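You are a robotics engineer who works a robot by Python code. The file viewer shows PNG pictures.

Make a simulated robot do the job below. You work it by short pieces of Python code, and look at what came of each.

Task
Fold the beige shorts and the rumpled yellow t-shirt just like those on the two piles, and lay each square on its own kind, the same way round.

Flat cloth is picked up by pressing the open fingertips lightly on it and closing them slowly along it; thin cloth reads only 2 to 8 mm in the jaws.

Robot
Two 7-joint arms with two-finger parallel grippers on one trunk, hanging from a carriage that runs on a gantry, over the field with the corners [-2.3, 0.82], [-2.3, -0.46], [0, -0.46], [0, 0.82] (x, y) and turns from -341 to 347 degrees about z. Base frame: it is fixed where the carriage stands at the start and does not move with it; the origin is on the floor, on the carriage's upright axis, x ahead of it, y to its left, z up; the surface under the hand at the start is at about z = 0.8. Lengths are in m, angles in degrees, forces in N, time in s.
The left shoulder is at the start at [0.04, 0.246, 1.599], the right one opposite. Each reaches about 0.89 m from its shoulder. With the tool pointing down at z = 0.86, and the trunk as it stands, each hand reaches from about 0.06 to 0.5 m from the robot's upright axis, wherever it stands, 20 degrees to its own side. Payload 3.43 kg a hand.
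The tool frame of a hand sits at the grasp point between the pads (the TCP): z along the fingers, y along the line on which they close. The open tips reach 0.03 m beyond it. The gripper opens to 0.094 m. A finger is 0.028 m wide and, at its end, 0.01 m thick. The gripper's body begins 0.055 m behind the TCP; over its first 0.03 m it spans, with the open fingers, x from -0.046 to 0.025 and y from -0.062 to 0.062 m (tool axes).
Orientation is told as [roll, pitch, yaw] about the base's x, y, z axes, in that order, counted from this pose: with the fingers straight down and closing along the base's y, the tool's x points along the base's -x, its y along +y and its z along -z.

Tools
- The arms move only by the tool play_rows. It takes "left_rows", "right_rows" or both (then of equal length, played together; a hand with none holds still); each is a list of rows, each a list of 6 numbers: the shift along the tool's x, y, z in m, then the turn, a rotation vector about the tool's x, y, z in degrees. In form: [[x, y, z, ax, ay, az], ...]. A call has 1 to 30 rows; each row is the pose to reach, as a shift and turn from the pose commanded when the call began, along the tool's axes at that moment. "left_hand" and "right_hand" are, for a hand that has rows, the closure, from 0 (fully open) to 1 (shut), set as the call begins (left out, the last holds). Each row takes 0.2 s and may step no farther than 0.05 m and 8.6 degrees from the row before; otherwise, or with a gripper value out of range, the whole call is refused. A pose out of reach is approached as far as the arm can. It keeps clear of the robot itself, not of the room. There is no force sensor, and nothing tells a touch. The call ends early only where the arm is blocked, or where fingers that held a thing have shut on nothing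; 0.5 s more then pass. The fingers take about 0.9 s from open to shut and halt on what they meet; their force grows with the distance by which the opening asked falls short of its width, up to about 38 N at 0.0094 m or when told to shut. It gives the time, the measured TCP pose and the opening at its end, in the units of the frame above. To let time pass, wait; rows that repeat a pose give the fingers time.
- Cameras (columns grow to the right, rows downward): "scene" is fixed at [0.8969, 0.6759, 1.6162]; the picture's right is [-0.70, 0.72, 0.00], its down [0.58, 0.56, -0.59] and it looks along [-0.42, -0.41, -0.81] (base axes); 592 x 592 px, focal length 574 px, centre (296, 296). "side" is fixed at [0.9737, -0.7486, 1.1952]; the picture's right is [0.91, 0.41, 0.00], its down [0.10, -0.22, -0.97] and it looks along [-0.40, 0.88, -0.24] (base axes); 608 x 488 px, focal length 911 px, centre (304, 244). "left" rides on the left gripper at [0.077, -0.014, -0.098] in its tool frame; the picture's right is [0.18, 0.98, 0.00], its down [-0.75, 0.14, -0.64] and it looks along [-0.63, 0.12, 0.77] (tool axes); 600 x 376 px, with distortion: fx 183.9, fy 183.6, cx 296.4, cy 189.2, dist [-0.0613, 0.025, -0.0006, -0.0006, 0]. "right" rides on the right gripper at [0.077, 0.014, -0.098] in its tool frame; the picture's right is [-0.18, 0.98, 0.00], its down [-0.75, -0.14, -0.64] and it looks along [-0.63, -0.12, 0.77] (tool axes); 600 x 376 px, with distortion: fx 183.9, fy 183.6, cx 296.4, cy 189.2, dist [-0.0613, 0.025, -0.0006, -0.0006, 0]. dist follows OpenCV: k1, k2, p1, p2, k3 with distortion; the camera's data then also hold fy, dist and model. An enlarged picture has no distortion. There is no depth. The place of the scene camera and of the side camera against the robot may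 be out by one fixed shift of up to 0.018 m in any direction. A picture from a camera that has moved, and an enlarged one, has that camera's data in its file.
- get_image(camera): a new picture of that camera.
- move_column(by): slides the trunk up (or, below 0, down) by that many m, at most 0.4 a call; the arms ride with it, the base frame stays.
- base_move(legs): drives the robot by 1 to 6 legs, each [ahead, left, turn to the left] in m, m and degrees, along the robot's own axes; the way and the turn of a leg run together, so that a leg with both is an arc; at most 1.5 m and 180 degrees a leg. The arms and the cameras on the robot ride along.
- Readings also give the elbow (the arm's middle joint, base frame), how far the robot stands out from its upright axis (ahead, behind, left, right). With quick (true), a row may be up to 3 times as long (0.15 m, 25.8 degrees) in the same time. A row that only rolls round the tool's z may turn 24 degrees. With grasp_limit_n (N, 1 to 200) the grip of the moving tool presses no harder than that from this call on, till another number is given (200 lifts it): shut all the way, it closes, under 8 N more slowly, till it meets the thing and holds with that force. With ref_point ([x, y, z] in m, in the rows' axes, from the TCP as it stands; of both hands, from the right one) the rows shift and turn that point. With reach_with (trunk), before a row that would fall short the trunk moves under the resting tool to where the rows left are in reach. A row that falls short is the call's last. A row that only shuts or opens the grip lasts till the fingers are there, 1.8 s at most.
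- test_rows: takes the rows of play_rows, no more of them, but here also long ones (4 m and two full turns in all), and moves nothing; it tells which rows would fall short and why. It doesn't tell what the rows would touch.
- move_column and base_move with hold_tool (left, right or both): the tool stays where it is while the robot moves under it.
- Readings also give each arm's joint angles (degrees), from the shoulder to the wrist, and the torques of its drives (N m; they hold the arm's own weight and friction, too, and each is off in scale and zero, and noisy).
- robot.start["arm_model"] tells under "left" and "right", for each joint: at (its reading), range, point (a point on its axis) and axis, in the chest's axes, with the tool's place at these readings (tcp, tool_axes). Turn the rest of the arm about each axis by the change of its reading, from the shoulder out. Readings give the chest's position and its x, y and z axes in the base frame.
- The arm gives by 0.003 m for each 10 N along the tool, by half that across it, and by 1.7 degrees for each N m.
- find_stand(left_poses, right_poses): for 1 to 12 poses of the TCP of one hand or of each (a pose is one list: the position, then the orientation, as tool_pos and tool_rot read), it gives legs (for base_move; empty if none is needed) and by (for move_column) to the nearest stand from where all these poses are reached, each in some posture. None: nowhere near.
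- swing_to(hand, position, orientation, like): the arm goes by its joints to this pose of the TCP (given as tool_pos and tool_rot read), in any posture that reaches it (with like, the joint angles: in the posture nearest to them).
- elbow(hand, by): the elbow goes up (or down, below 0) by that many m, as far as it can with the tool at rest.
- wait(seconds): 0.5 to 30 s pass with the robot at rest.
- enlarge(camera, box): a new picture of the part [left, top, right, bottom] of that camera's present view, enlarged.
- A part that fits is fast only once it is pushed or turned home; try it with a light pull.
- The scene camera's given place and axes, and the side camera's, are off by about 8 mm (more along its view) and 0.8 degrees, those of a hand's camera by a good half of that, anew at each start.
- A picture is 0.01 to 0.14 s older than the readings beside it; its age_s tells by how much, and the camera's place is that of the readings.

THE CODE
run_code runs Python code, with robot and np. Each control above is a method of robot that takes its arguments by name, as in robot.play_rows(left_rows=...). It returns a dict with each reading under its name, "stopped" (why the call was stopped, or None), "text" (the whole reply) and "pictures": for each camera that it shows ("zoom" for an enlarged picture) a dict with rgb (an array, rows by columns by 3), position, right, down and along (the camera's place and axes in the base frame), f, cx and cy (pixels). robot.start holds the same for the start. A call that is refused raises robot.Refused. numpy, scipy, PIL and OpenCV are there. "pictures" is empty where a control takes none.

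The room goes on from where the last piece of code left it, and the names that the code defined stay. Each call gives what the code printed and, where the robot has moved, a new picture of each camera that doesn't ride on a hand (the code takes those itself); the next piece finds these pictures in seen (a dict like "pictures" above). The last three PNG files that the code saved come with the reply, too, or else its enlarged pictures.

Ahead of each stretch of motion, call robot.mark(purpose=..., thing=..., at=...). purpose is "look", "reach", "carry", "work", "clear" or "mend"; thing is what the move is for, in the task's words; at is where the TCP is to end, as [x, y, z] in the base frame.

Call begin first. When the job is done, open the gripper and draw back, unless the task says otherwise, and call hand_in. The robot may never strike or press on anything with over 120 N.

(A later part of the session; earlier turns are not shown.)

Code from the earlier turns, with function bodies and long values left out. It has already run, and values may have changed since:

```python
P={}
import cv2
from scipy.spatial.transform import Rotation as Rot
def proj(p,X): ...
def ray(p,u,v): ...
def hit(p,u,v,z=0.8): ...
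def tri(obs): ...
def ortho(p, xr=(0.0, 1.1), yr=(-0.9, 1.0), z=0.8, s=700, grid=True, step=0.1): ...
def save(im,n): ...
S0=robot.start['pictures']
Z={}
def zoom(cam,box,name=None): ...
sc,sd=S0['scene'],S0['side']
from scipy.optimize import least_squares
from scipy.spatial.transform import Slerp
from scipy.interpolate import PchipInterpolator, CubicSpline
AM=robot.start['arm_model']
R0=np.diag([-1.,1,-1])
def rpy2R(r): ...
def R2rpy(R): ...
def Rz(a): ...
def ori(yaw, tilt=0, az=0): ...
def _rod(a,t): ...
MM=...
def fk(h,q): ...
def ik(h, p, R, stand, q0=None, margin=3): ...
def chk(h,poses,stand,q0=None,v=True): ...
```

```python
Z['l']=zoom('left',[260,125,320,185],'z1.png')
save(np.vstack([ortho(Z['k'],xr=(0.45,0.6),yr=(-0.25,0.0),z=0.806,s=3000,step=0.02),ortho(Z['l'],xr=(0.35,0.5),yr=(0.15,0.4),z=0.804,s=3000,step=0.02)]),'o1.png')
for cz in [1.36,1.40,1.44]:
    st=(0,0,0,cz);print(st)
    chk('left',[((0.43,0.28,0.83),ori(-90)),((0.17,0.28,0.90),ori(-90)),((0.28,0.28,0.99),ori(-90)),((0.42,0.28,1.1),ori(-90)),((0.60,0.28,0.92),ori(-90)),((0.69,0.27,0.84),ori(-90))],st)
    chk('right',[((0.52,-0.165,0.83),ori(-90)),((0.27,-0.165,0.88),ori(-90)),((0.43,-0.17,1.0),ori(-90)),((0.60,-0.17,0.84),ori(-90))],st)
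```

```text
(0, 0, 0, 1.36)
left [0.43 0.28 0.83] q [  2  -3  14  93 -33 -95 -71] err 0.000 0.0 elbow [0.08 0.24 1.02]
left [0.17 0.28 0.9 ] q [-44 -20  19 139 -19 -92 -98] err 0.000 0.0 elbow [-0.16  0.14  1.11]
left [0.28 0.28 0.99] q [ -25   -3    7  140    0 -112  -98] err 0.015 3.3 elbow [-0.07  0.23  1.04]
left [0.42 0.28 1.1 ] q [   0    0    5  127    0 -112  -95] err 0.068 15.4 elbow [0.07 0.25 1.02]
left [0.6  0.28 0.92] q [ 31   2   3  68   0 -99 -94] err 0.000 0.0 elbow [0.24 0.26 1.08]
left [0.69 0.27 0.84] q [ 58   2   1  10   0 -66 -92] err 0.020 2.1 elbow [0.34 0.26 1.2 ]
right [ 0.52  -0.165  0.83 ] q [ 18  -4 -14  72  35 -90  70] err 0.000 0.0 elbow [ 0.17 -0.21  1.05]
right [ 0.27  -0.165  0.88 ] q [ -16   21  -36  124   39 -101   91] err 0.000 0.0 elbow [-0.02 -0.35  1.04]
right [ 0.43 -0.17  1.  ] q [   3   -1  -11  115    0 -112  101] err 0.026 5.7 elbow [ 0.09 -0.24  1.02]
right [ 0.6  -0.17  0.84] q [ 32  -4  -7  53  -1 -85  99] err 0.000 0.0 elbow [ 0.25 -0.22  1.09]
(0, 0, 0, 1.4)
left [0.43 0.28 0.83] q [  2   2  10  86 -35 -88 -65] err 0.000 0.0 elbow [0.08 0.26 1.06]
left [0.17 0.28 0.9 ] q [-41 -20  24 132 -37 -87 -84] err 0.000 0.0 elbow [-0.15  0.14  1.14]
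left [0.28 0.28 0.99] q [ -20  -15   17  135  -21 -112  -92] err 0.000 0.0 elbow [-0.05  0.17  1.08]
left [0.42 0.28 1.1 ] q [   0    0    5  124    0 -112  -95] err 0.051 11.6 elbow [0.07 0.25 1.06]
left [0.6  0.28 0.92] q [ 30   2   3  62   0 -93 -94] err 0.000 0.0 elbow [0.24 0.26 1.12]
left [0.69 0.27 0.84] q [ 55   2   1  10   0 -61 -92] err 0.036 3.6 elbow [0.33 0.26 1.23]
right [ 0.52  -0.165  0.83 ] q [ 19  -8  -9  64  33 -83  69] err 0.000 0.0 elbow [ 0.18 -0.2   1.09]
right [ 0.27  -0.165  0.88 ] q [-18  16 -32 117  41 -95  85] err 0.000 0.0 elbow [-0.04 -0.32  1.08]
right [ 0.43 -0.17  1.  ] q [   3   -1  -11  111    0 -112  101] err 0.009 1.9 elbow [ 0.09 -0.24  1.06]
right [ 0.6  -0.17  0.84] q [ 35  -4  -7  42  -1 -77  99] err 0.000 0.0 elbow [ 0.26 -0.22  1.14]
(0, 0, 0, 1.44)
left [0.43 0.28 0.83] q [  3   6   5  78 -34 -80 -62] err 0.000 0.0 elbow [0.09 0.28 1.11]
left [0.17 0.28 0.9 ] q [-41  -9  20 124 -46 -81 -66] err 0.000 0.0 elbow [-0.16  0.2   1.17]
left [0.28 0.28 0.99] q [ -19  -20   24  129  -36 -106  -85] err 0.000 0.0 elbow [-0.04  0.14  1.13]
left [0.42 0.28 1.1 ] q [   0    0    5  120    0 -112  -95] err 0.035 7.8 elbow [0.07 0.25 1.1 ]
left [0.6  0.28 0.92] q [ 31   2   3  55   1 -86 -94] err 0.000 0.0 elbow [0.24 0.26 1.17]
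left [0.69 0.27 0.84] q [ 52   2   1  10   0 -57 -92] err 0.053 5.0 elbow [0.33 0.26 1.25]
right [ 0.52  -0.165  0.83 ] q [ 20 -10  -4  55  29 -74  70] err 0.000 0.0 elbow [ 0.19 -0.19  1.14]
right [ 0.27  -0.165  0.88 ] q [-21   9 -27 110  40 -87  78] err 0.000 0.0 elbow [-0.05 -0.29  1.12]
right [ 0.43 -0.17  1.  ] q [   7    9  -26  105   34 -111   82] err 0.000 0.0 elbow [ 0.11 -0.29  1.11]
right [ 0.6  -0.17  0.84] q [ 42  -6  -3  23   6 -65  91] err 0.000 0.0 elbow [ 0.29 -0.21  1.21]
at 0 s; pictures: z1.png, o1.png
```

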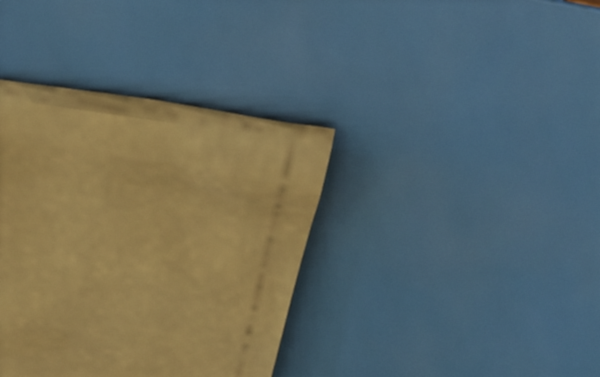

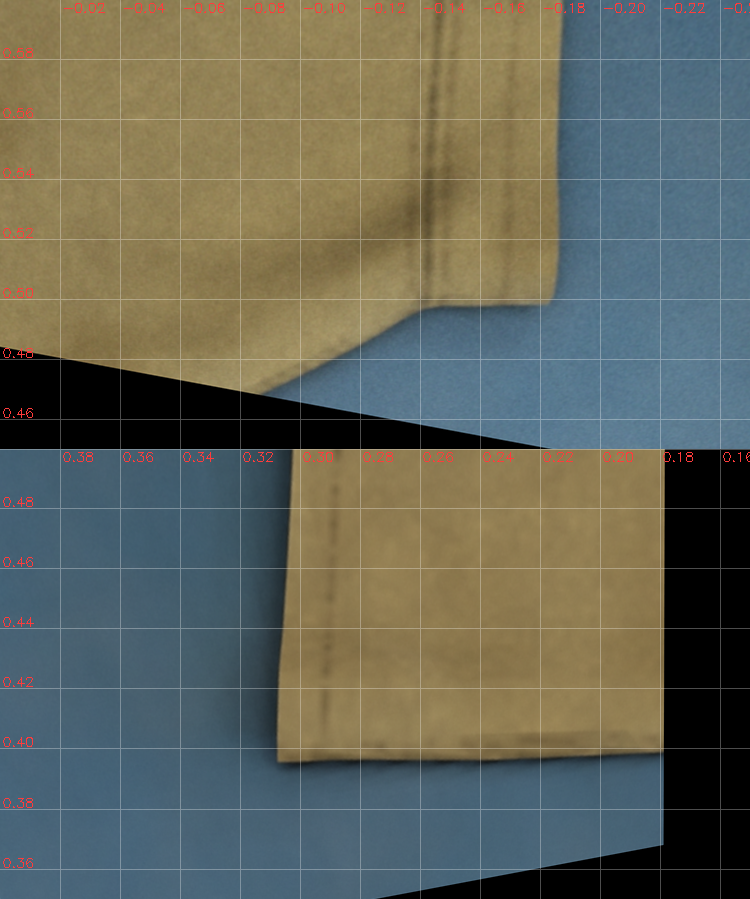

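```python
ST=dict(robot.start); CMD={}
def upd(r):
    global ST
    ST={**ST,**{k:v for k,v in r.items() if k!='pictures'}}
    if r.get('stopped'): print('STOPPED:',r['stopped'])
    return r
def pose(h): return np.array(ST[h+'_tool_pos'],float),rpy2R(ST[h+'_tool_rot'])
def stand(): 
    x,y,a=ST['robot x, y, heading'];return (x,y,a,ST['chest position'][2])
def show():
    for h in ['left','right']:
        print(h,np.array(ST[h+'_tool_pos']),np.array(ST[h+'_tool_rot']),'w',ST[h+'_width'],'q',np.round(ST[h+'_joint angles']).astype(int),'elb',ST[h+'_elbow'])
    print('stand',stand(),'t',ST['time_s'])
def mkpath(ways,v=0.04,w=7.5,lin=False,ease=True,usecmd=False,nmin=1):
    hs=list(ways);n=len(ways[hs[0]]);W={};st={}
    for h in hs:
        st[h]=CMD[h] if (usecmd and h in CMD) else pose(h)
        L=[st[h]]
        for p,R in ways[h]: L.append((np.array(p,float) if p is not None else L[-1][0],R if R is not None else L[-1][1]))
        W[h]=L
    seg=[max(1e-3,max(max(np.linalg.norm(W[h][i+1][0]-W[h][i][0])/v,np.degrees(Rot.from_matrix(W[h][i+1][1]@W[h][i][1].T).magnitude())/w) for h in hs)) for i in range(n)]
    T=np.r_[0,np.cumsum(seg)];tt=np.linspace(0,T[-1],400)
    Ps={};Rs={}
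    for h in hs:
        pts=np.array([a for a,_ in W[h]])
        Ps[h]=(lambda t,pts=pts:np.stack([np.interp(t,T,pts[:,k]) for k in range(3)],-1)) if (lin or n==1) else PchipInterpolator(T,pts)
        Rs[h]=Slerp(T,Rot.from_matrix([b for _,b in W[h]]))
    d=np.max([np.maximum(np.linalg.norm(np.diff(Ps[h](tt),axis=0),axis=1)/v,np.degrees((Rs[h](tt[1:])*Rs[h](tt[:-1]).inv()).magnitude())/w) for h in hs],0)
    s=np.r_[0,np.cumsum(d+1e-9)];S=s[-1]
    N=max(nmin,int(np.ceil(S+(1.0 if ease and S>1.5 else 0))))
    wt=np.ones(N)
    if ease and N>=3: wt[0]=wt[-1]=0.5
    t=np.clip(np.interp(np.cumsum(wt)/wt.sum()*S,s,tt),0,T[-1])
    return {h:[(Ps[h](np.array([a]))[0],Rs[h](a).as_matrix()) for a in t] for h in hs},st
def torows(ps,s):
    return [[*map(float,s[1].T@(p-s[0])),*map(float,Rot.from_matrix(s[1].T@R).as_rotvec(degrees=True))] for p,R in ps]
def go(L=None,R=None,lh=None,rh=None,test=False,v=0.04,w=7.5,lin=False,ease=True,usecmd=False,nmin=1,**kw):
    ways={h:x for h,x in (('left',L),('right',R)) if x is not None}
    ps,st=mkpath(ways,v,w,lin,ease,usecmd,nmin);N=len(next(iter(ps.values())))
    if test:
        k=max(1,int(np.ceil(N/30)));idx=list(range(N-1,-1,-k))[::-1]
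        r=robot.test_rows(**{h+'_rows':torows([ps[h][i] for i in idx],st[h]) for h in ps});print(N,'rows;',r['text']);return r
    nc=int(np.ceil(N/30));b=[round(i*N/nc) for i in range(nc+1)]
    for i in range(nc):
        a={h+'_rows':torows(ps[h][b[i]:b[i+1]],st[h]) for h in ps}
        if i==0:
            if lh is not None:a['left_hand']=float(lh)
            if rh is not None:a['right_hand']=float(rh)
        r=upd(robot.play_rows(**a,**kw))
        for h in ps: st[h]=CMD[h]=ps[h][b[i+1]-1]
        if r.get('stopped'): print(r['text']);break
    for h in ps:
        e=pose(h)[0]-ps[h][-1][0]
        if np.linalg.norm(e)>0.004: print(h,'off by',e)
    return r
def grip(lh=None,rh=None,n=1,**kw):
    a={}
    if lh is not None:a.update(left_rows=[[0]*6]*n,left_hand=float(lh))
    if rh is not None:a.update(right_rows=[[0]*6]*n,right_hand=float(rh))
    r=upd(robot.play_rows(**a,**kw));print('widths',ST['left_width'],ST['right_width']);return r
def cl(w): return float(np.clip(1-w/0.094,0,1))
def pic(c): return robot.get_image(camera=c)['pictures'][c]
def col(by,**kw): return upd(robot.move_column(by=float(by),**kw))
def mark(p,t,at): robot.mark(purpose=p,thing=t,at=[float(a) for a in at])
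L=[((0.42,0.282,1.13),ori(-90))];R=[((0.52,-0.162,1.13),ori(-50))]
go(L,R,test=True)
mark('reach','beige shorts',(0.52,-0.162,0.83))
r=go(L,R);print(r['text']);show()
Pr=pic('right');Pl=pic('left')
save(cv2.resize(Pr['rgb'],None,fx=2,fy=2,interpolation=cv2.INTER_CUBIC),'r.png');save(cv2.resize(Pl['rgb'],None,fx=2,fy=2,interpolation=cv2.INTER_CUBIC),'l.png')
```

```text
14 rows; every row is in reach
time_s: 3.2
left_tool_pos: [0.4201, 0.282, 1.13]
left_tool_rot: [-0.2, -0.1, -90.3]
left_width: 0.094
left_joint angles: [0.9, -6.6, 15.3, 104.8, -25.2, -105.5, -81.2]
left_joint torques: [9.96, 0.69, -0.33, 6.25, 0.02, 0.08, 0.02]
left_elbow: [0.075, 0.216, 1.262]
right_tool_pos: [0.52, -0.1616, 1.13]
right_tool_rot: [0.0, 0.3, -49.8]
right_width: 0.094
right_joint angles: [17.2, -1.5, -14.1, 83.5, 15.5, -101.1, 48.5]
right_joint torques: [17.32, -2.1, 0.49, 6.24, 0.17, 0.08, -0.25]
right_elbow: [0.169, -0.23, 1.284]
left joints allow a turn about the tool's z of: [60.0, -60.0]
right joints allow a turn about the tool's z of: [170.0, -70.0]
trunk travel left (down, up): [-0.752, 0.029]
robot x, y, heading: [0.0008, 0.0003, 0.2]
stands out: [0.58, 0.09, 0.39, 0.3]
chest position: [-0.0005, 0.0, 1.5987]
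chest axes: [[1.0, 0.0, 0.0], [0.0, 1.0, 0.0], [0.0, 0.0, 1.0]]
left [0.4201 0.282  1.13  ] [ -0.2  -0.1 -90.3] w 0.094 q [   1   -7   15  105  -25 -106  -81] elb [0.075, 0.216, 1.262]
right [ 0.52   -0.1616  1.13  ] [  0.    0.3 -49.8] w 0.094 q [  17   -2  -14   84   16 -101   48] elb [0.169, -0.23, 1.284]
stand (0.0008, 0.0003, 0.2, 1.5987) t 3.2
at 3 s; pictures: scene, side, r.png, l.png
```

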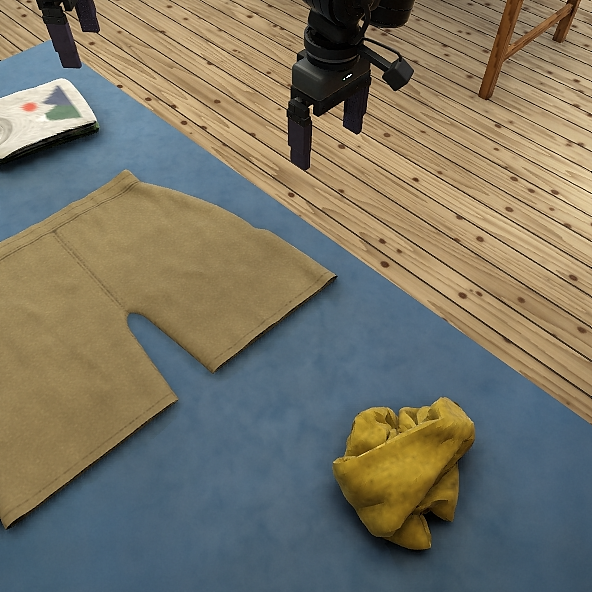

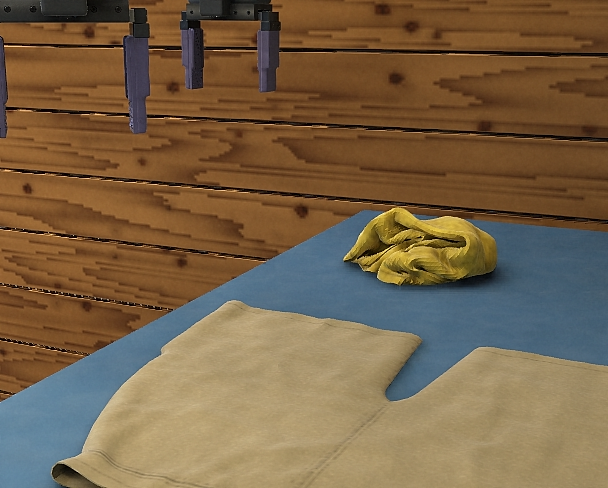

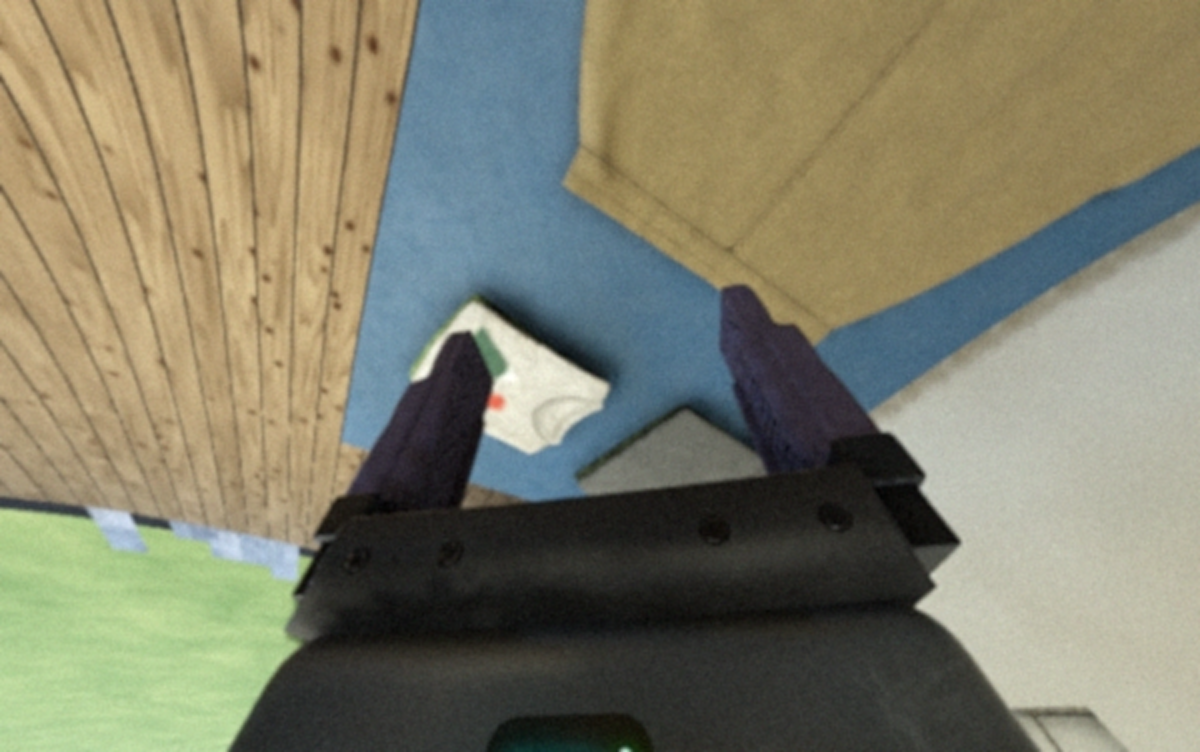

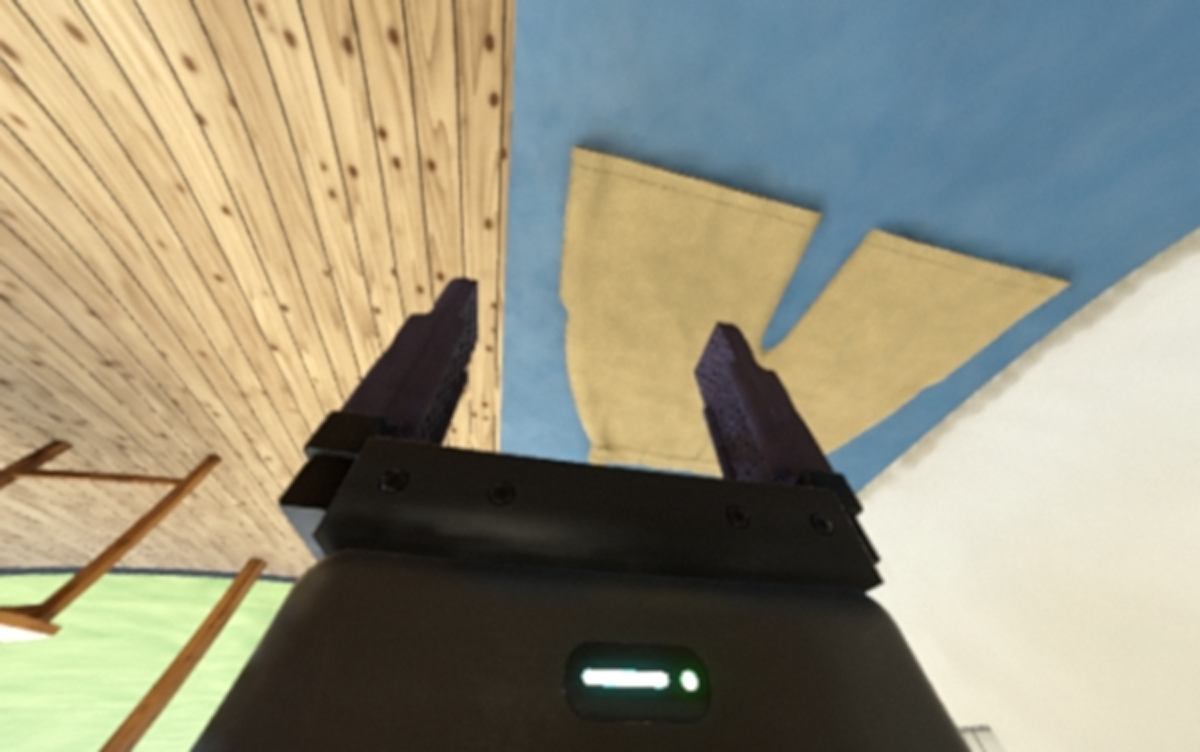

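```python
Z['m']=zoom('right',[280,190,400,260],'z1.png')
Z['n']=zoom('right',[195,135,320,235],'z2.png')
save(np.vstack([ortho(Pr,xr=(0.3,1.1),yr=(-0.8,0.4),z=0.803,s=800),ortho(Pl,xr=(0.3,1.1),yr=(-0.8,0.4),z=0.803,s=800)]),'o1.png')
S1={k:v for k,v in seen.items()}
Pl1,Pr1=Pl,Pr
```

```text
at 3 s; pictures: z1.png, z2.png, o1.png
```

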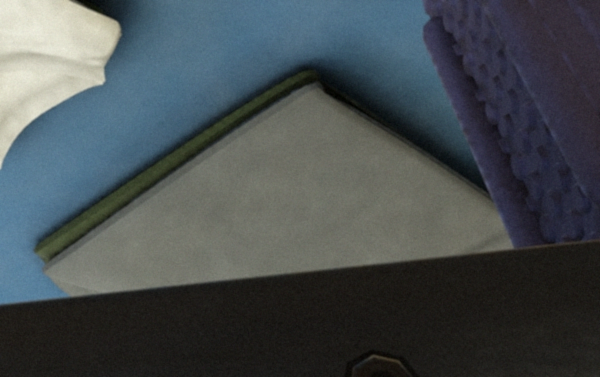

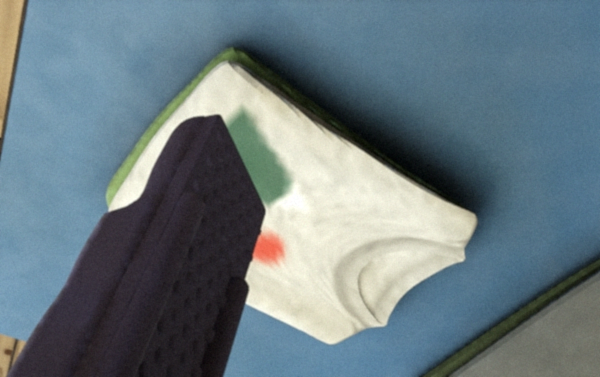

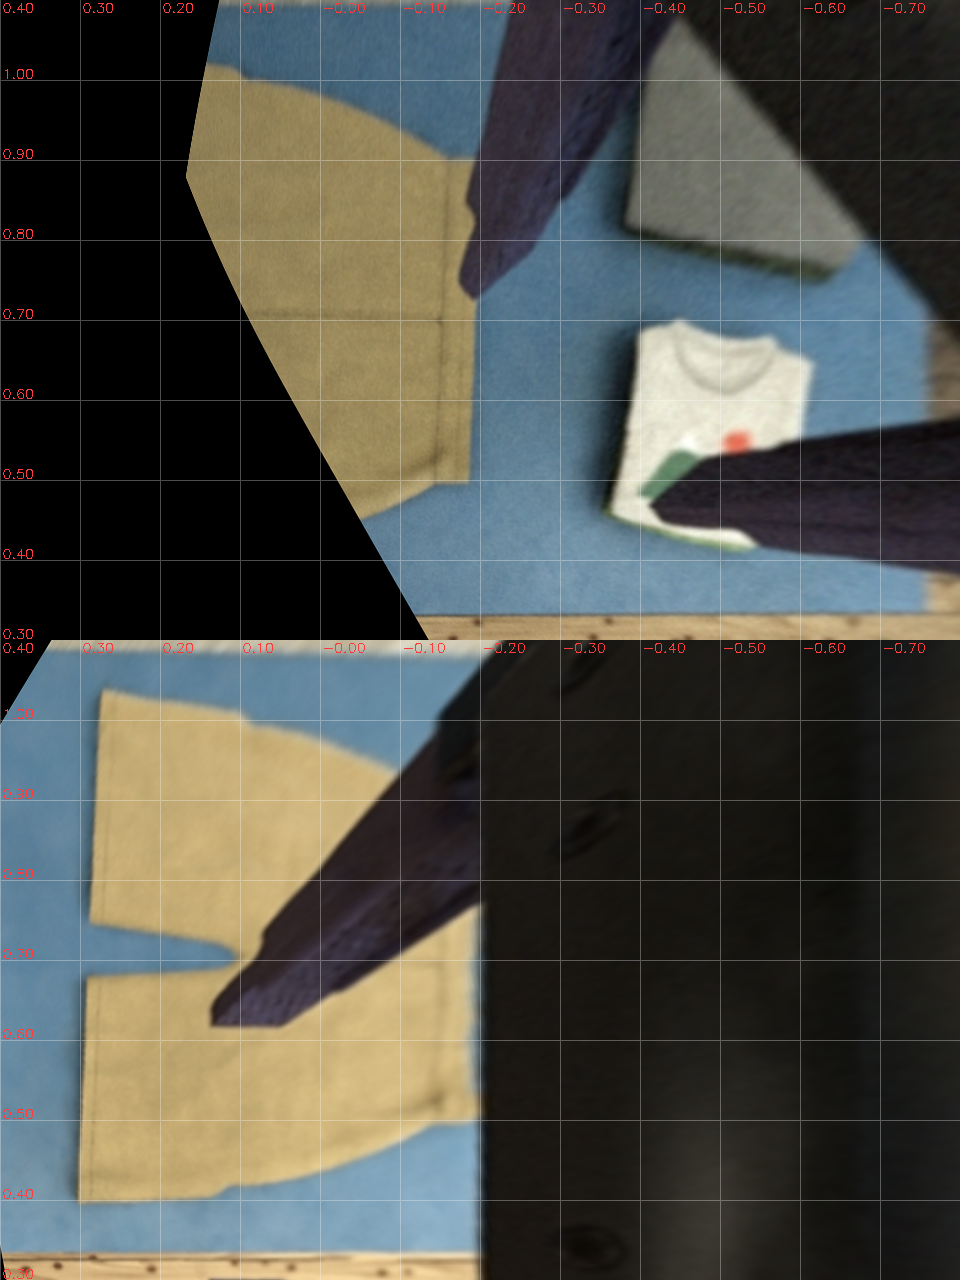

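```python
Z['o']=zoom('scene',[280,85,380,185]);Z['p']=zoom('side',[115,20,295,145])
def tips(h):
    p,R=pose(h);w=ST[h+'_width']
    return [p+R@np.array([sx*0.014,sy*(w/2+t),0.03]) for sy in(-1,1) for t in (0,0.01) for sx in(-1,1)]
def draw(p,pts,c=(255,0,0)):
    im=p['rgb'].copy()
    for X in pts:
        u=proj(p,X)
        if np.all(np.isfinite(u)): cv2.circle(im,(int(round(u[0])),int(round(u[1]))),2,c,-1)
    return im
def bright(im,g=0.6): return (255*(im/255.)**g).astype(np.uint8)
save(bright(draw(Z['o'],tips('left'))),'z1.png');save(bright(draw(Z['p'],tips('left')+tips('right'))),'z2.png')
print([np.round(proj(Z['o'],x)) for x in tips('left')]);print([np.round(proj(Z['p'],x)) for x in tips('left')+tips('right')])
T1={h:tips(h) for h in ['left','right']}
```

```text
[array([396., 275.]), array([486., 329.]), array([424., 256.]), array([514., 309.]), array([120., 467.]), array([211., 527.]), array([ 89., 489.]), array([180., 549.])]
[array([303., 286.]), array([340., 281.]), array([280., 285.]), array([317., 280.]), array([525., 296.]), array([559., 290.]), array([549., 297.]), array([583., 291.]), array([-295.,  459.]), array([-294.,  443.]), array([-342.,  461.]), array([-339.,  445.]), array([121., 445.]), array([108., 429.]), array([164., 443.]), array([149., 428.])]
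at 3 s; pictures: z1.png, z2.png
```

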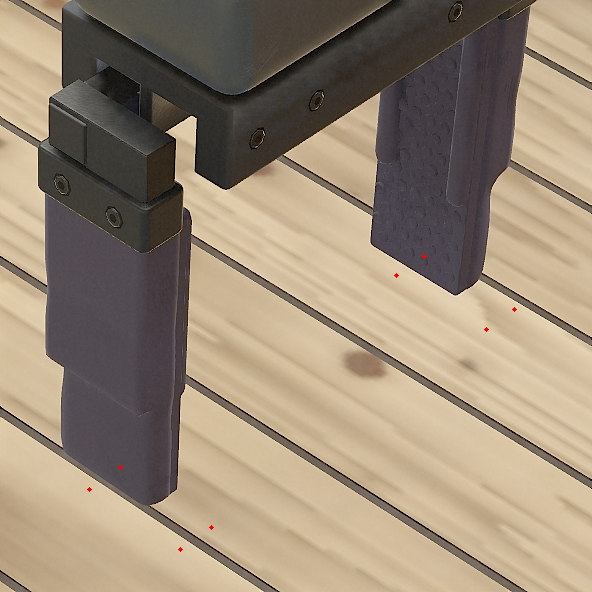

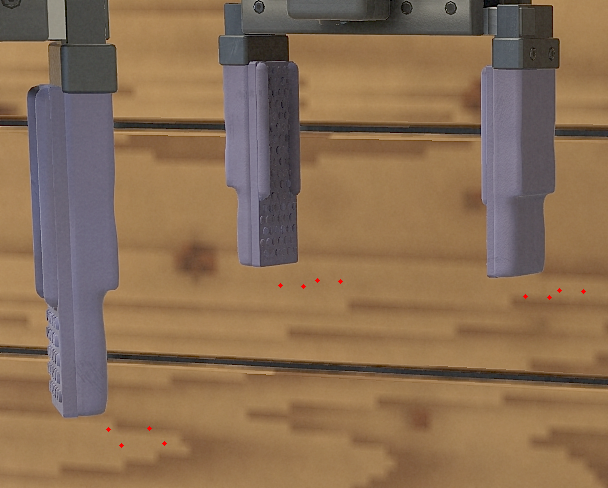

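```python
CAL={c:np.zeros(6) for c in ['scene','side','left','right']}
def corr(p,c,cal=None):
    x=(CAL if cal is None else cal)[c];B=np.stack([p['right'],p['down'],p['along']],1)
    U,_,Vt=np.linalg.svd(B);B=U@Vt
    B2=B@Rot.from_rotvec(x[3:]).as_matrix();q=dict(p)
    q.update(position=p['position']+B@x[:3],right=B2[:,0],down=B2[:,1],along=B2[:,2]);return q
L0,Rr0=P['left'],P['right']
OB={'A':[('scene',sc,337,276.5),('side',sd,233,300),('left',Z['l'],335,128),('left',Pl1,286.5,73.5)],
'B':[('scene',sc,214,372),('side',sd,422,337),('left',L0,278,218.5),('right',Rr0,457,145.5),('left',Pl1,410.5,106.5)],
'C':[('scene',sc,178,400),('side',sd,478,347),('right',Rr0,443.5,170),('left',Pl1,436.5,115)],
'D':[('scene',sc,5,529),('left',Pl1,535,141)],
'E':[('scene',Z['i'],275,108),('right',Z['k'],181,98),('right',Pr1,282,91.5)],
'F':[('scene',sc,128,313),('side',sd,388,401),('left',Pl1,382.5,174)],
'G':[('scene',sc,53,231),('right',Z['k'],328,375),('right',Pr1,366.5,124)],
'H':[('scene',Z['c'],145,231),('right',Z['a'],273,160),('right',Z['n'],267,248)],
'I':[('scene',sc,51,40),('right',Pr1,171.5,220.5)],
'J':[('scene',Z['c'],403,282),('right',Z['a'],323,98),('right',Z['n'],243,108)],
'K':[('scene',Z['c'],285,125),('right',Z['a'],188,94)],
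'M':[('side',sd,365,210),('left',L0,548.5,168.5)],
'N':[('right',Z['m'],319,86),('left',Z['e'],523,153)],
'O':[('right',Z['m'],45,272),('right',Z['d'],100,126),('left',Z['b'],32,90)],
'S':[('right',Z['a'],412,228),('right',Z['n'],477,217),('left',Z['b'],239,66)],
}
FX=[('scene',Z['o'],372,243,T1['left'][0]),('scene',Z['o'],457,294,T1['left'][1]),('scene',Z['o'],177,490,T1['left'][5]),
('side',Z['p'],261,266,T1['left'][0]),('side',Z['p'],297,262,T1['left'][1]),('side',Z['p'],487,277,T1['left'][4]),('side',Z['p'],65,417,T1['right'][4]),('side',Z['p'],54,403,T1['right'][5])]
names=list(OB);X0=np.array([tri([(p,u,v) for c,p,u,v in OB[n]])[0] for n in names]);cams=list(CAL)
ZP={'A':.004,'B':.003,'C':.003,'D':.004,'F':.003,'G':.004,'I':0,'M':0}
def res(x,v=False):
    cal={c:x[6*i:6*i+6] for i,c in enumerate(cams)};X=x[25:].reshape(-1,3);r=[]
    for n,Xn in zip(names,X):
        for c,p,u,w in OB[n]:
            e=proj(corr(p,c,cal),Xn)-[u,w];sg=max(0.8,p['f']*0.0015);r+=list(e/sg)
            if v: print(n,c,np.round(e/sg,1),end='; ')
        if n in ZP: r.append((Xn[2]-x[24]-ZP[n])/0.002)
        if v: print(Xn)
    for c,p,u,w,Xn in FX: r+=list((proj(corr(p,c,cal),Xn)-[u,w])/(p['f']*0.0012))
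    for c in cams:
        s=(0.012,0.01) if c in('scene','side') else (0.003,0.005)
        r+=list(cal[c][:3]/s[0])+list(cal[c][3:]/s[1])
    return np.array(r)
sol=least_squares(res,np.r_[np.zeros(24),0.8,X0.ravel()],loss='soft_l1',x_scale=0.01)
res(sol.x,True)
for i,c in enumerate(cams): CAL[c]=sol.x[6*i:6*i+6].copy();print(c,CAL[c][:3],np.degrees(CAL[c][3:]))
print('table z',sol.x[24])
```

```text
A scene [ 0.6 -0.1]; A side [-4.7  3.3]; A left [-0.2  0.3]; A left [ 0.7 -0.6]; [0.3943 0.3038 0.8082]
B scene [0.5 0.2]; B side [-0.6 -0.4]; B left [-0.7  0.3]; B right [-1.4  0.2]; B left [ 0.4 -0.5]; [0.6731 0.2926 0.806 ]
C scene [-1.  -0.3]; C side [-0.7  0.1]; C right [0.4 0. ]; C left [ 0.4 -0.6]; [0.7441 0.2873 0.8046]
D scene [-0.   0.1]; D left [-0.2 -0.2]; [1.0243 0.2733 0.8074]
E scene [2.7 0.4]; E right [-0.1  0.5]; E right [-1.  -0.1]; [ 0.4919 -0.1787  0.816 ]
F scene [ 0.6 -0.2]; F side [ 2.5 -0.4]; F left [-0.9  2.5]; [0.6999 0.1004 0.8031]
G scene [-0.2  0.3]; G right [ 0.6 -0.2]; G right [-2.6  2. ]; [ 0.6903 -0.1501  0.8081]
H scene [-0.3  0. ]; H right [0.4 0.2]; H right [-0.6 -0. ]; [ 0.5347 -0.4819  0.8347]
I scene [ 0.1 -0. ]; I right [0.1 0.1]; [ 0.3336 -0.7403  0.8027]
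J scene [-0.8 -0.5]; J right [-0.7 -0.5]; J right [ 1.1 -0.4]; [ 0.4781 -0.3619  0.8418]
K scene [-0.1 -0.1]; K right [ 0. -0.]; [ 0.4486 -0.5036  0.8372]
M side [-0.1 -0.4]; M left [-0.  0.]; [0.336  1.0016 0.8023]
N right [1.3 0. ]; N left [-0.5 -1. ]; [ 0.7989 -0.3608  0.8264]
O right [ 0.3 -0.2]; O right [-0.1  0.1]; O left [-0.  -0.1]; [ 0.7441 -0.6203  0.824 ]
S right [-0.2 -4.5]; S right [-0.6  0.5]; S left [0.5 1.6]; [ 0.6676 -0.3821  0.8234]
scene [ 0.007   0.0102 -0.0014] [ 0.1018  0.0908 -0.4175]
side [0.007  0.0049 0.0129] [-0.019   0.2781  0.182 ]
left [-0.0019  0.0006 -0.0016] [-0.0121 -0.1697  0.0148]
right [-0.0017 -0.0048  0.004 ] [ 0.1627 -0.2047  0.2679]
table z 0.8027499845395896
at 3 s; pictures: none, as the robot has not moved
```

```python
def pic(c): return corr(robot.get_image(camera=c)['pictures'][c],c)
def zoom(cam,box,name=None,g=None):
    p=corr(robot.enlarge(camera=cam,box=[int(b) for b in box])['pictures']['zoom'],cam)
    if name: save(p['rgb'] if g is None else bright(p['rgb'],g),name)
    return p
def zat(cam,X,half=0.06,name=None,g=None):
    p=pic(cam);H,W=p['rgb'].shape[:2];u=proj(p,X);s=half*p['f']/np.linalg.norm(np.array(X)-p['position'])
    s=max(s,W/12);sy=s*H/W
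    x0=np.clip(u[0]-s,0,W-2*s);y0=np.clip(u[1]-sy,0,H-2*sy)
    return zoom(cam,[max(x0,0),max(y0,0),min(x0+2*s,W),min(y0+2*sy,H)],name,g)
def big(p,n,k=2,g=None): save(cv2.resize(p['rgb'] if g is None else bright(p['rgb'],g),None,fx=k,fy=k,interpolation=cv2.INTER_CUBIC),n)
mark('reach','beige shorts',(0.515,-0.16,0.831))
col(-0.2)
go([((0.4205,0.282,0.86),ori(-90)),((0.4205,0.282,0.831),ori(-90))],[((0.515,-0.16,0.86),ori(-90)),((0.515,-0.16,0.831),ori(-90))],lh=cl(0.045),rh=cl(0.05),v=0.02)
show();print(ST['left_joint torques'],ST['right_joint torques'])
zat('scene',(0.42,0.28,0.81),0.07,'z1.png',0.8);zat('side',(0.515,-0.16,0.82),0.06,'z2.png',0.8)
```

```text
left [0.4215 0.2828 0.8326] [  0.1  -0.1 -90.1] w 0.0448 q [ -1   0  10  90 -24 -89 -76] elb [0.067, 0.253, 1.06]
right [ 0.5162 -0.1596  0.8328] [  0.4  -0.1 -90.3] w 0.05 q [ 18  -7 -11  66  31 -83  72] elb [0.169, -0.199, 1.088]
stand (0.0008, 0.0003, 0.2, 1.3992) t 8.2
[7.53, 1.63, 0.23, 4.91, 0.0, 0.19, 0.06] [15.66, -3.03, 0.11, 4.42, 0.12, 0.42, -0.24]
at 8 s; pictures: scene, side, z1.png, z2.png
```

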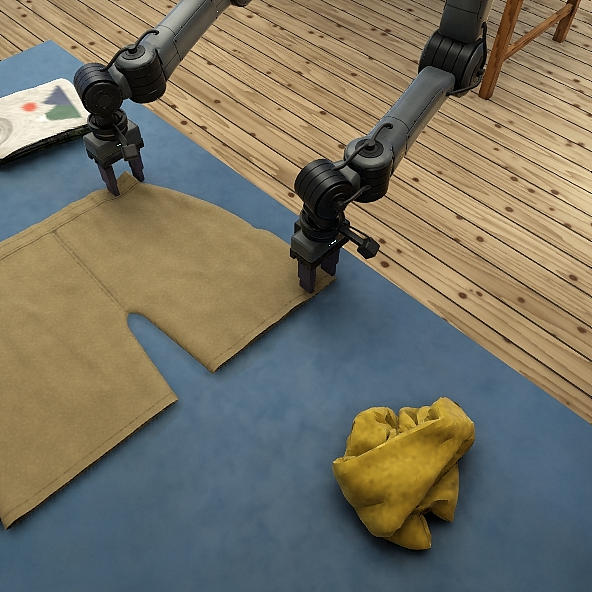

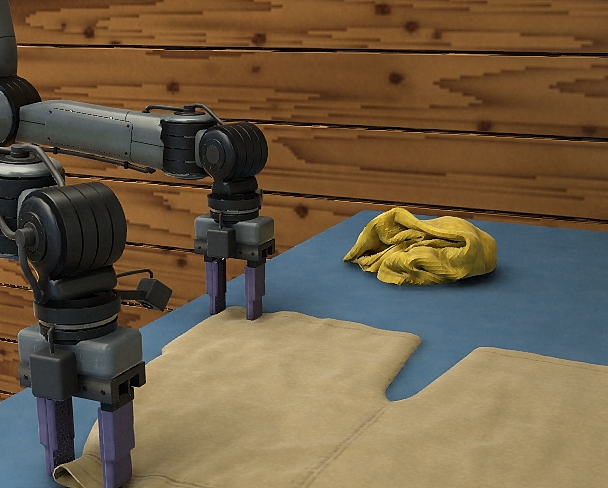

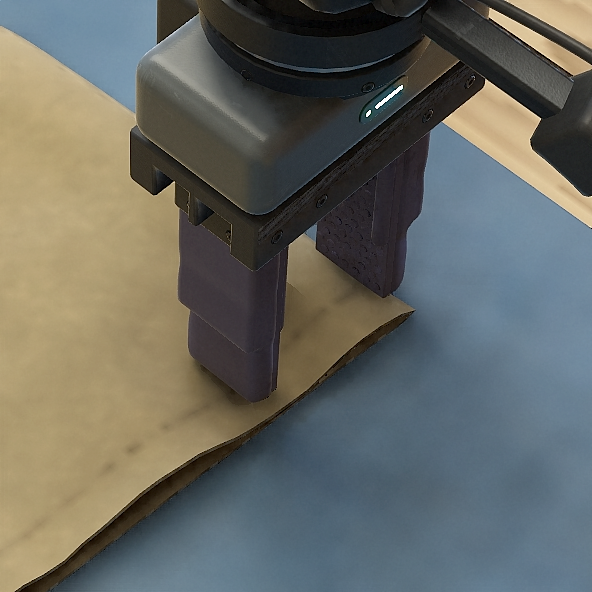

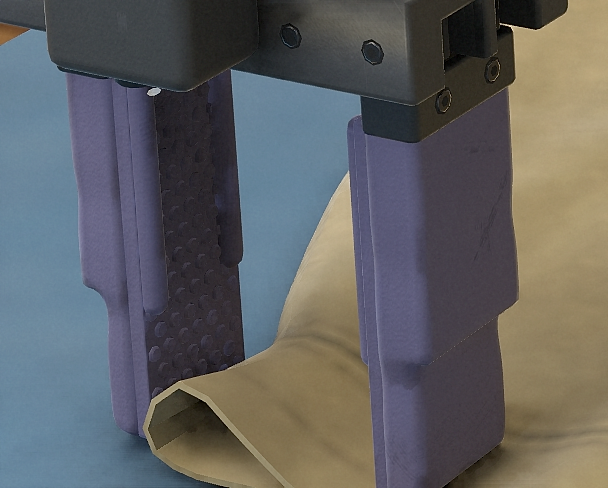

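```python
mark('work','beige shorts',(0.515,-0.16,0.831))
grip(1,1,grasp_limit_n=20);show()
zat('scene',(0.42,0.28,0.81),0.07,'z1.png',0.8);zat('side',(0.515,-0.16,0.82),0.06,'z2.png',0.8)
```

```text
widths 0.0026 0.0048
left [0.4225 0.2823 0.8329] [  0.2  -0.2 -90.1] w 0.0026 q [ -1   0  10  90 -24 -89 -76] elb [0.067, 0.253, 1.06]
right [ 0.5181 -0.1592  0.8337] [  0.6   0.2 -90.2] w 0.0048 q [ 18  -7 -11  66  31 -83  72] elb [0.17, -0.198, 1.088]
stand (0.0008, 0.0003, 0.2, 1.3989) t 11.4
at 11 s; pictures: scene, side, z1.png, z2.png
```

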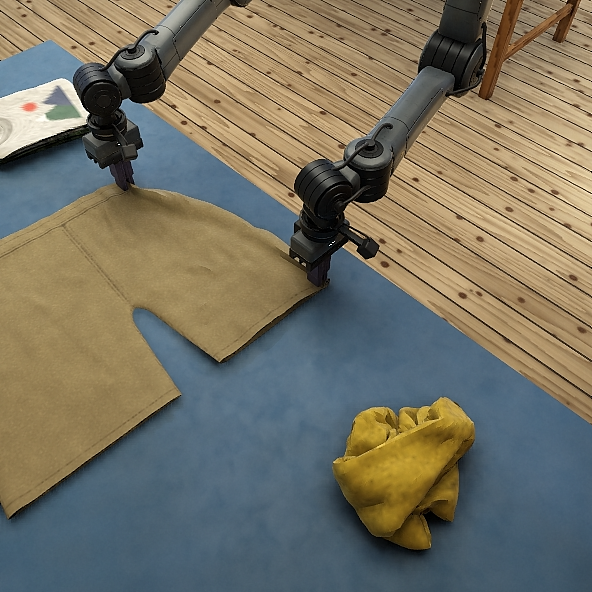

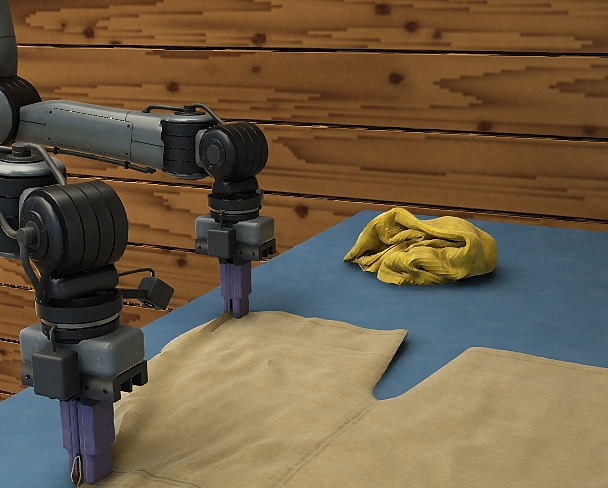

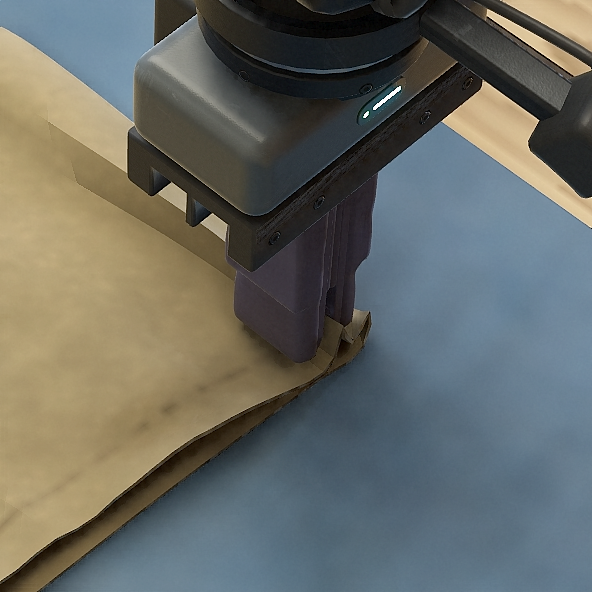

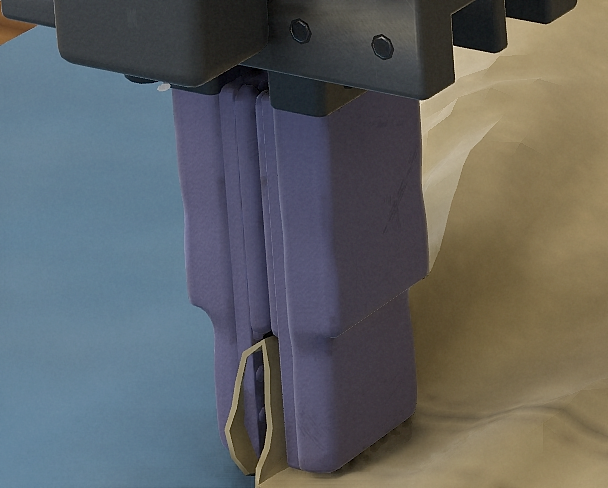

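```python
L=[((0.385,0.282,0.875),ori(-90)),((0.16,0.284,0.895),ori(-90))];R=[((0.48,-0.158,0.865),ori(-90)),((0.275,-0.152,0.875),ori(-90))]
r=go(L,R,test=True)
if 'every row' in r['text']:
    mark('work','beige shorts',(0.275,-0.152,0.875))
    go(L,R,v=0.022,grasp_limit_n=200);show()
    save(ortho(pic('scene'),xr=(0.1,1.0),yr=(-0.4,0.5),z=0.805,s=1000),'o1.png')
```

```text
9 rows; every row is in reach
left [0.1582 0.2826 0.8932] [ -0.1   0.4 -89.7] w 0.0022 q [ -48  -10    8  133    8  -84 -110] elb [-0.187, 0.195, 1.149]
right [ 0.2728 -0.1519  0.8736] [ -0.5  -0.4 -90.1] w 0.0044 q [-15  17 -37 115  46 -95  84] elb [-0.02, -0.326, 1.073]
stand (0.0008, 0.0003, 0.2, 1.3981) t 15.4
at 15 s; pictures: scene, side, o1.png
```

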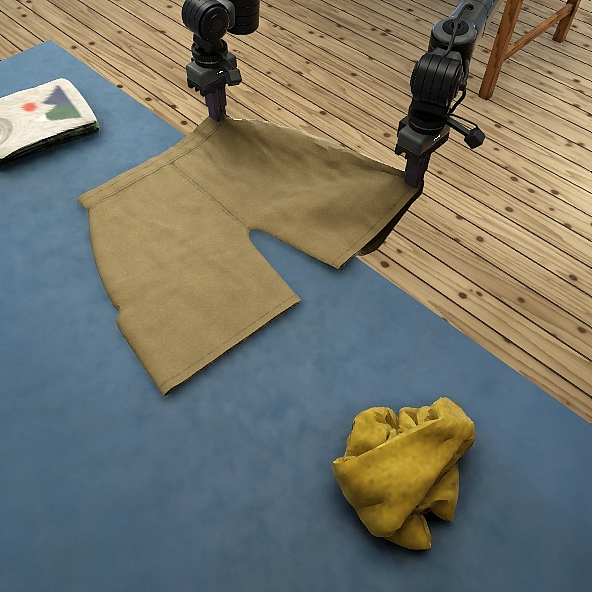

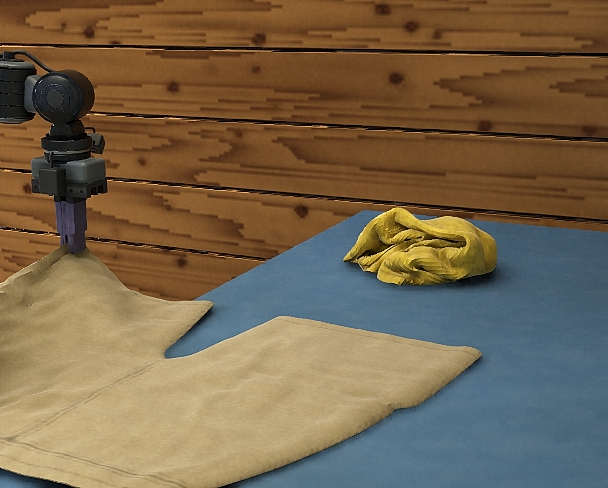

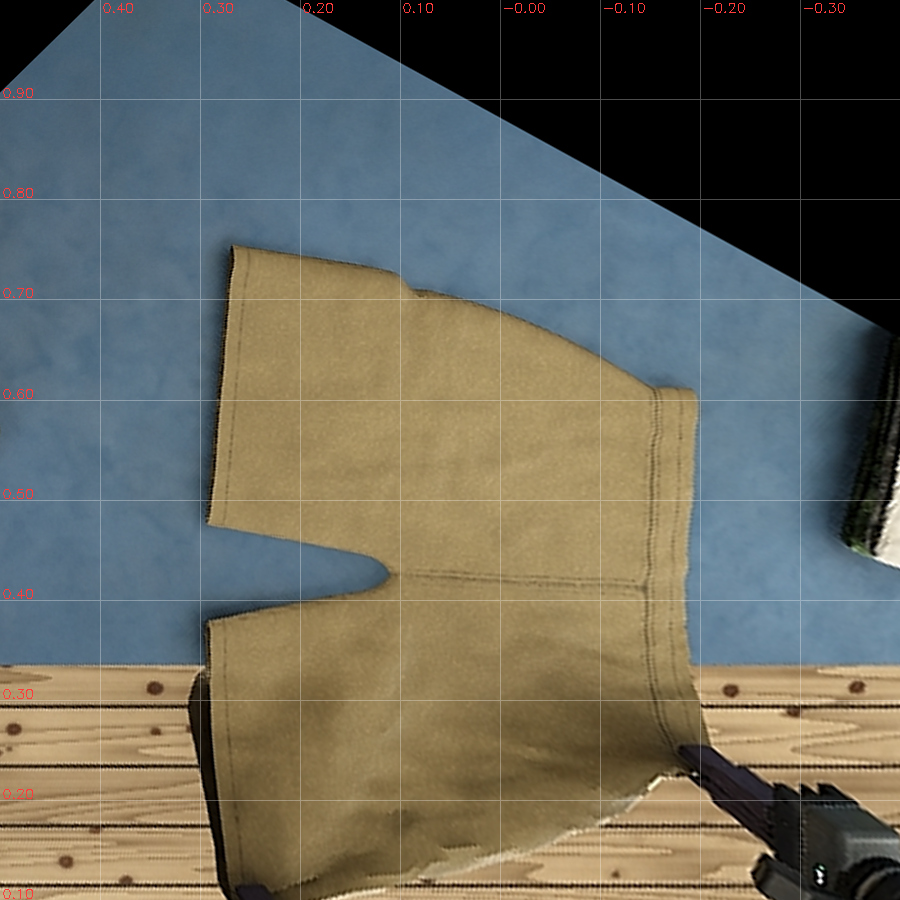

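```python
L=[((0.27,0.278,0.985),ori(-90,5)),((0.43,0.268,1.075),ori(-90,14)),((0.57,0.258,1.005),ori(-90,3))]
R=[((0.33,-0.156,0.925),ori(-90,0)),((0.415,-0.162,0.965),ori(-91,0)),((0.485,-0.168,0.935),ori(-92,-5))]
r=go(L,R,test=True)
for cz in [1.28,1.31]:
    st=(0,0,0,cz)
    chk('left',[L[-1],((0.69,0.25,0.86),ori(-93)),((0.73,0.25,0.85),ori(-93))],st,ST['left_joint angles'])
    chk('right',[R[-1],((0.55,-0.174,0.86),ori(-93,-20)),((0.60,-0.174,0.86),ori(-93,-20))],st,ST['right_joint angles'])
if 'every row' in r['text']:
    mark('work','beige shorts',(0.55,-0.174,0.86))
    go(L,R,v=0.03);show()
```

```text
14 rows; every row is in reach
left [0.57  0.258 1.005] q [  30    1    1   92    0 -112  -91] err 0.036 6.4 elbow [0.24 0.25 1.  ]
left [0.69 0.25 0.86] q [ 54   0   0  32  -1 -86 -93] err 0.000 0.0 elbow [0.33 0.25 1.1 ]
left [0.73 0.25 0.85] q [ 65   0   0  10   0 -73 -93] err 0.021 2.3 elbow [0.36 0.25 1.17]
right [ 0.485 -0.168  0.935] q [  14   -3   -9  101    0 -112  101] err 0.042 8.2 elbow [ 0.15 -0.22  0.96]
right [ 0.55  -0.174  0.86 ] q [  37   -6   -4   57    0 -112  100] err 0.026 1.6 elbow [ 0.27 -0.21  1.03]
right [ 0.6   -0.174  0.86 ] q [  46   -6   -2   43    0 -110   99] err 0.000 0.0 elbow [ 0.31 -0.21  1.07]
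left [0.57  0.258 1.005] q [  28    1    1   91    0 -112  -91] err 0.023 4.0 elbow [0.23 0.25 1.03]
left [0.69 0.25 0.86] q [ 58   0   0  20   0 -78 -93] err 0.000 0.0 elbow [0.34 0.25 1.16]
left [0.73 0.25 0.85] q [ 63   0   0  10   0 -70 -93] err 0.029 3.1 elbow [0.36 0.25 1.18]
right [ 0.485 -0.168  0.935] q [  14   -3   -9   98    0 -112  101] err 0.028 5.4 elbow [ 0.15 -0.22  0.99]
right [ 0.55  -0.174  0.86 ] q [  35   -5   -4   58    0 -112   99] err 0.006 0.4 elbow [ 0.26 -0.21  1.05]
right [ 0.6   -0.174  0.86 ] q [  48   -6   -2   36    0 -104   99] err 0.000 0.0 elbow [ 0.31 -0.21  1.11]
left [0.5695 0.2574 1.0049] [  3.3   0.  -90.1] w 0.0022 q [  24    0    2   85   -1 -106  -91] elb [0.208, 0.249, 1.103]
right [ 0.4844 -0.1678  0.9355] [ -4.7   0.1 -91.8] w 0.0044 q [  17    4  -23   87   38 -109   76] elb [0.1651, -0.256, 1.082]
stand (0.0008, 0.0003, 0.2, 1.3985) t 19.9
at 20 s; pictures: scene, side
```

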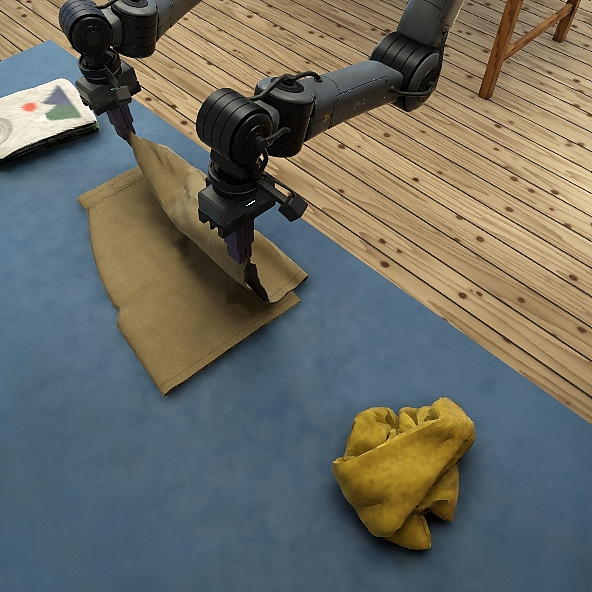

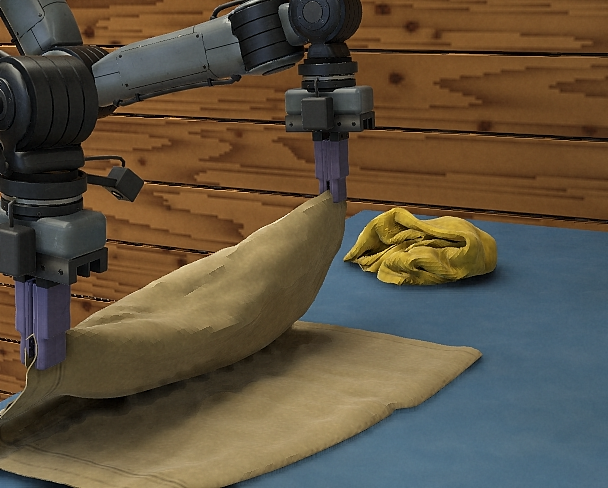

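```python
go([((0.625,0.255,0.985),ori(-91,3))],[((0.515,-0.171,0.93),ori(-92,-10))],v=0.03)
col(-0.065)
go([((0.695,0.25,0.852),ori(-93,2))],[((0.55,-0.175,0.853),ori(-93,-15))],v=0.025);show()
zat('side',(0.57,-0.16,0.82),0.1,'z2.png',0.8);zat('scene',(0.70,0.25,0.81),0.1,'z1.png',0.8)
save(ortho(pic('scene'),xr=(0.3,0.9),yr=(-0.35,0.45),z=0.808,s=1300,step=0.05),'o1.png')
```

```text
left off by [-0.007   0.0003  0.0051]
left [0.688  0.2503 0.8571] [  2.    0.2 -92.8] w 0.0022 q [ 61   0   0   9   0 -68 -93] elb [0.3511, 0.248, 1.197]
right [ 0.549  -0.1749  0.8525] [-15.2  -0.6 -92.8] w 0.0044 q [  33   -4  -15   56   32 -107   74] elb [0.249, -0.218, 1.067]
stand (0.0008, 0.0003, 0.2, 1.3334) t 24.8
at 25 s; pictures: scene, side, z2.png, z1.png, o1.png
```

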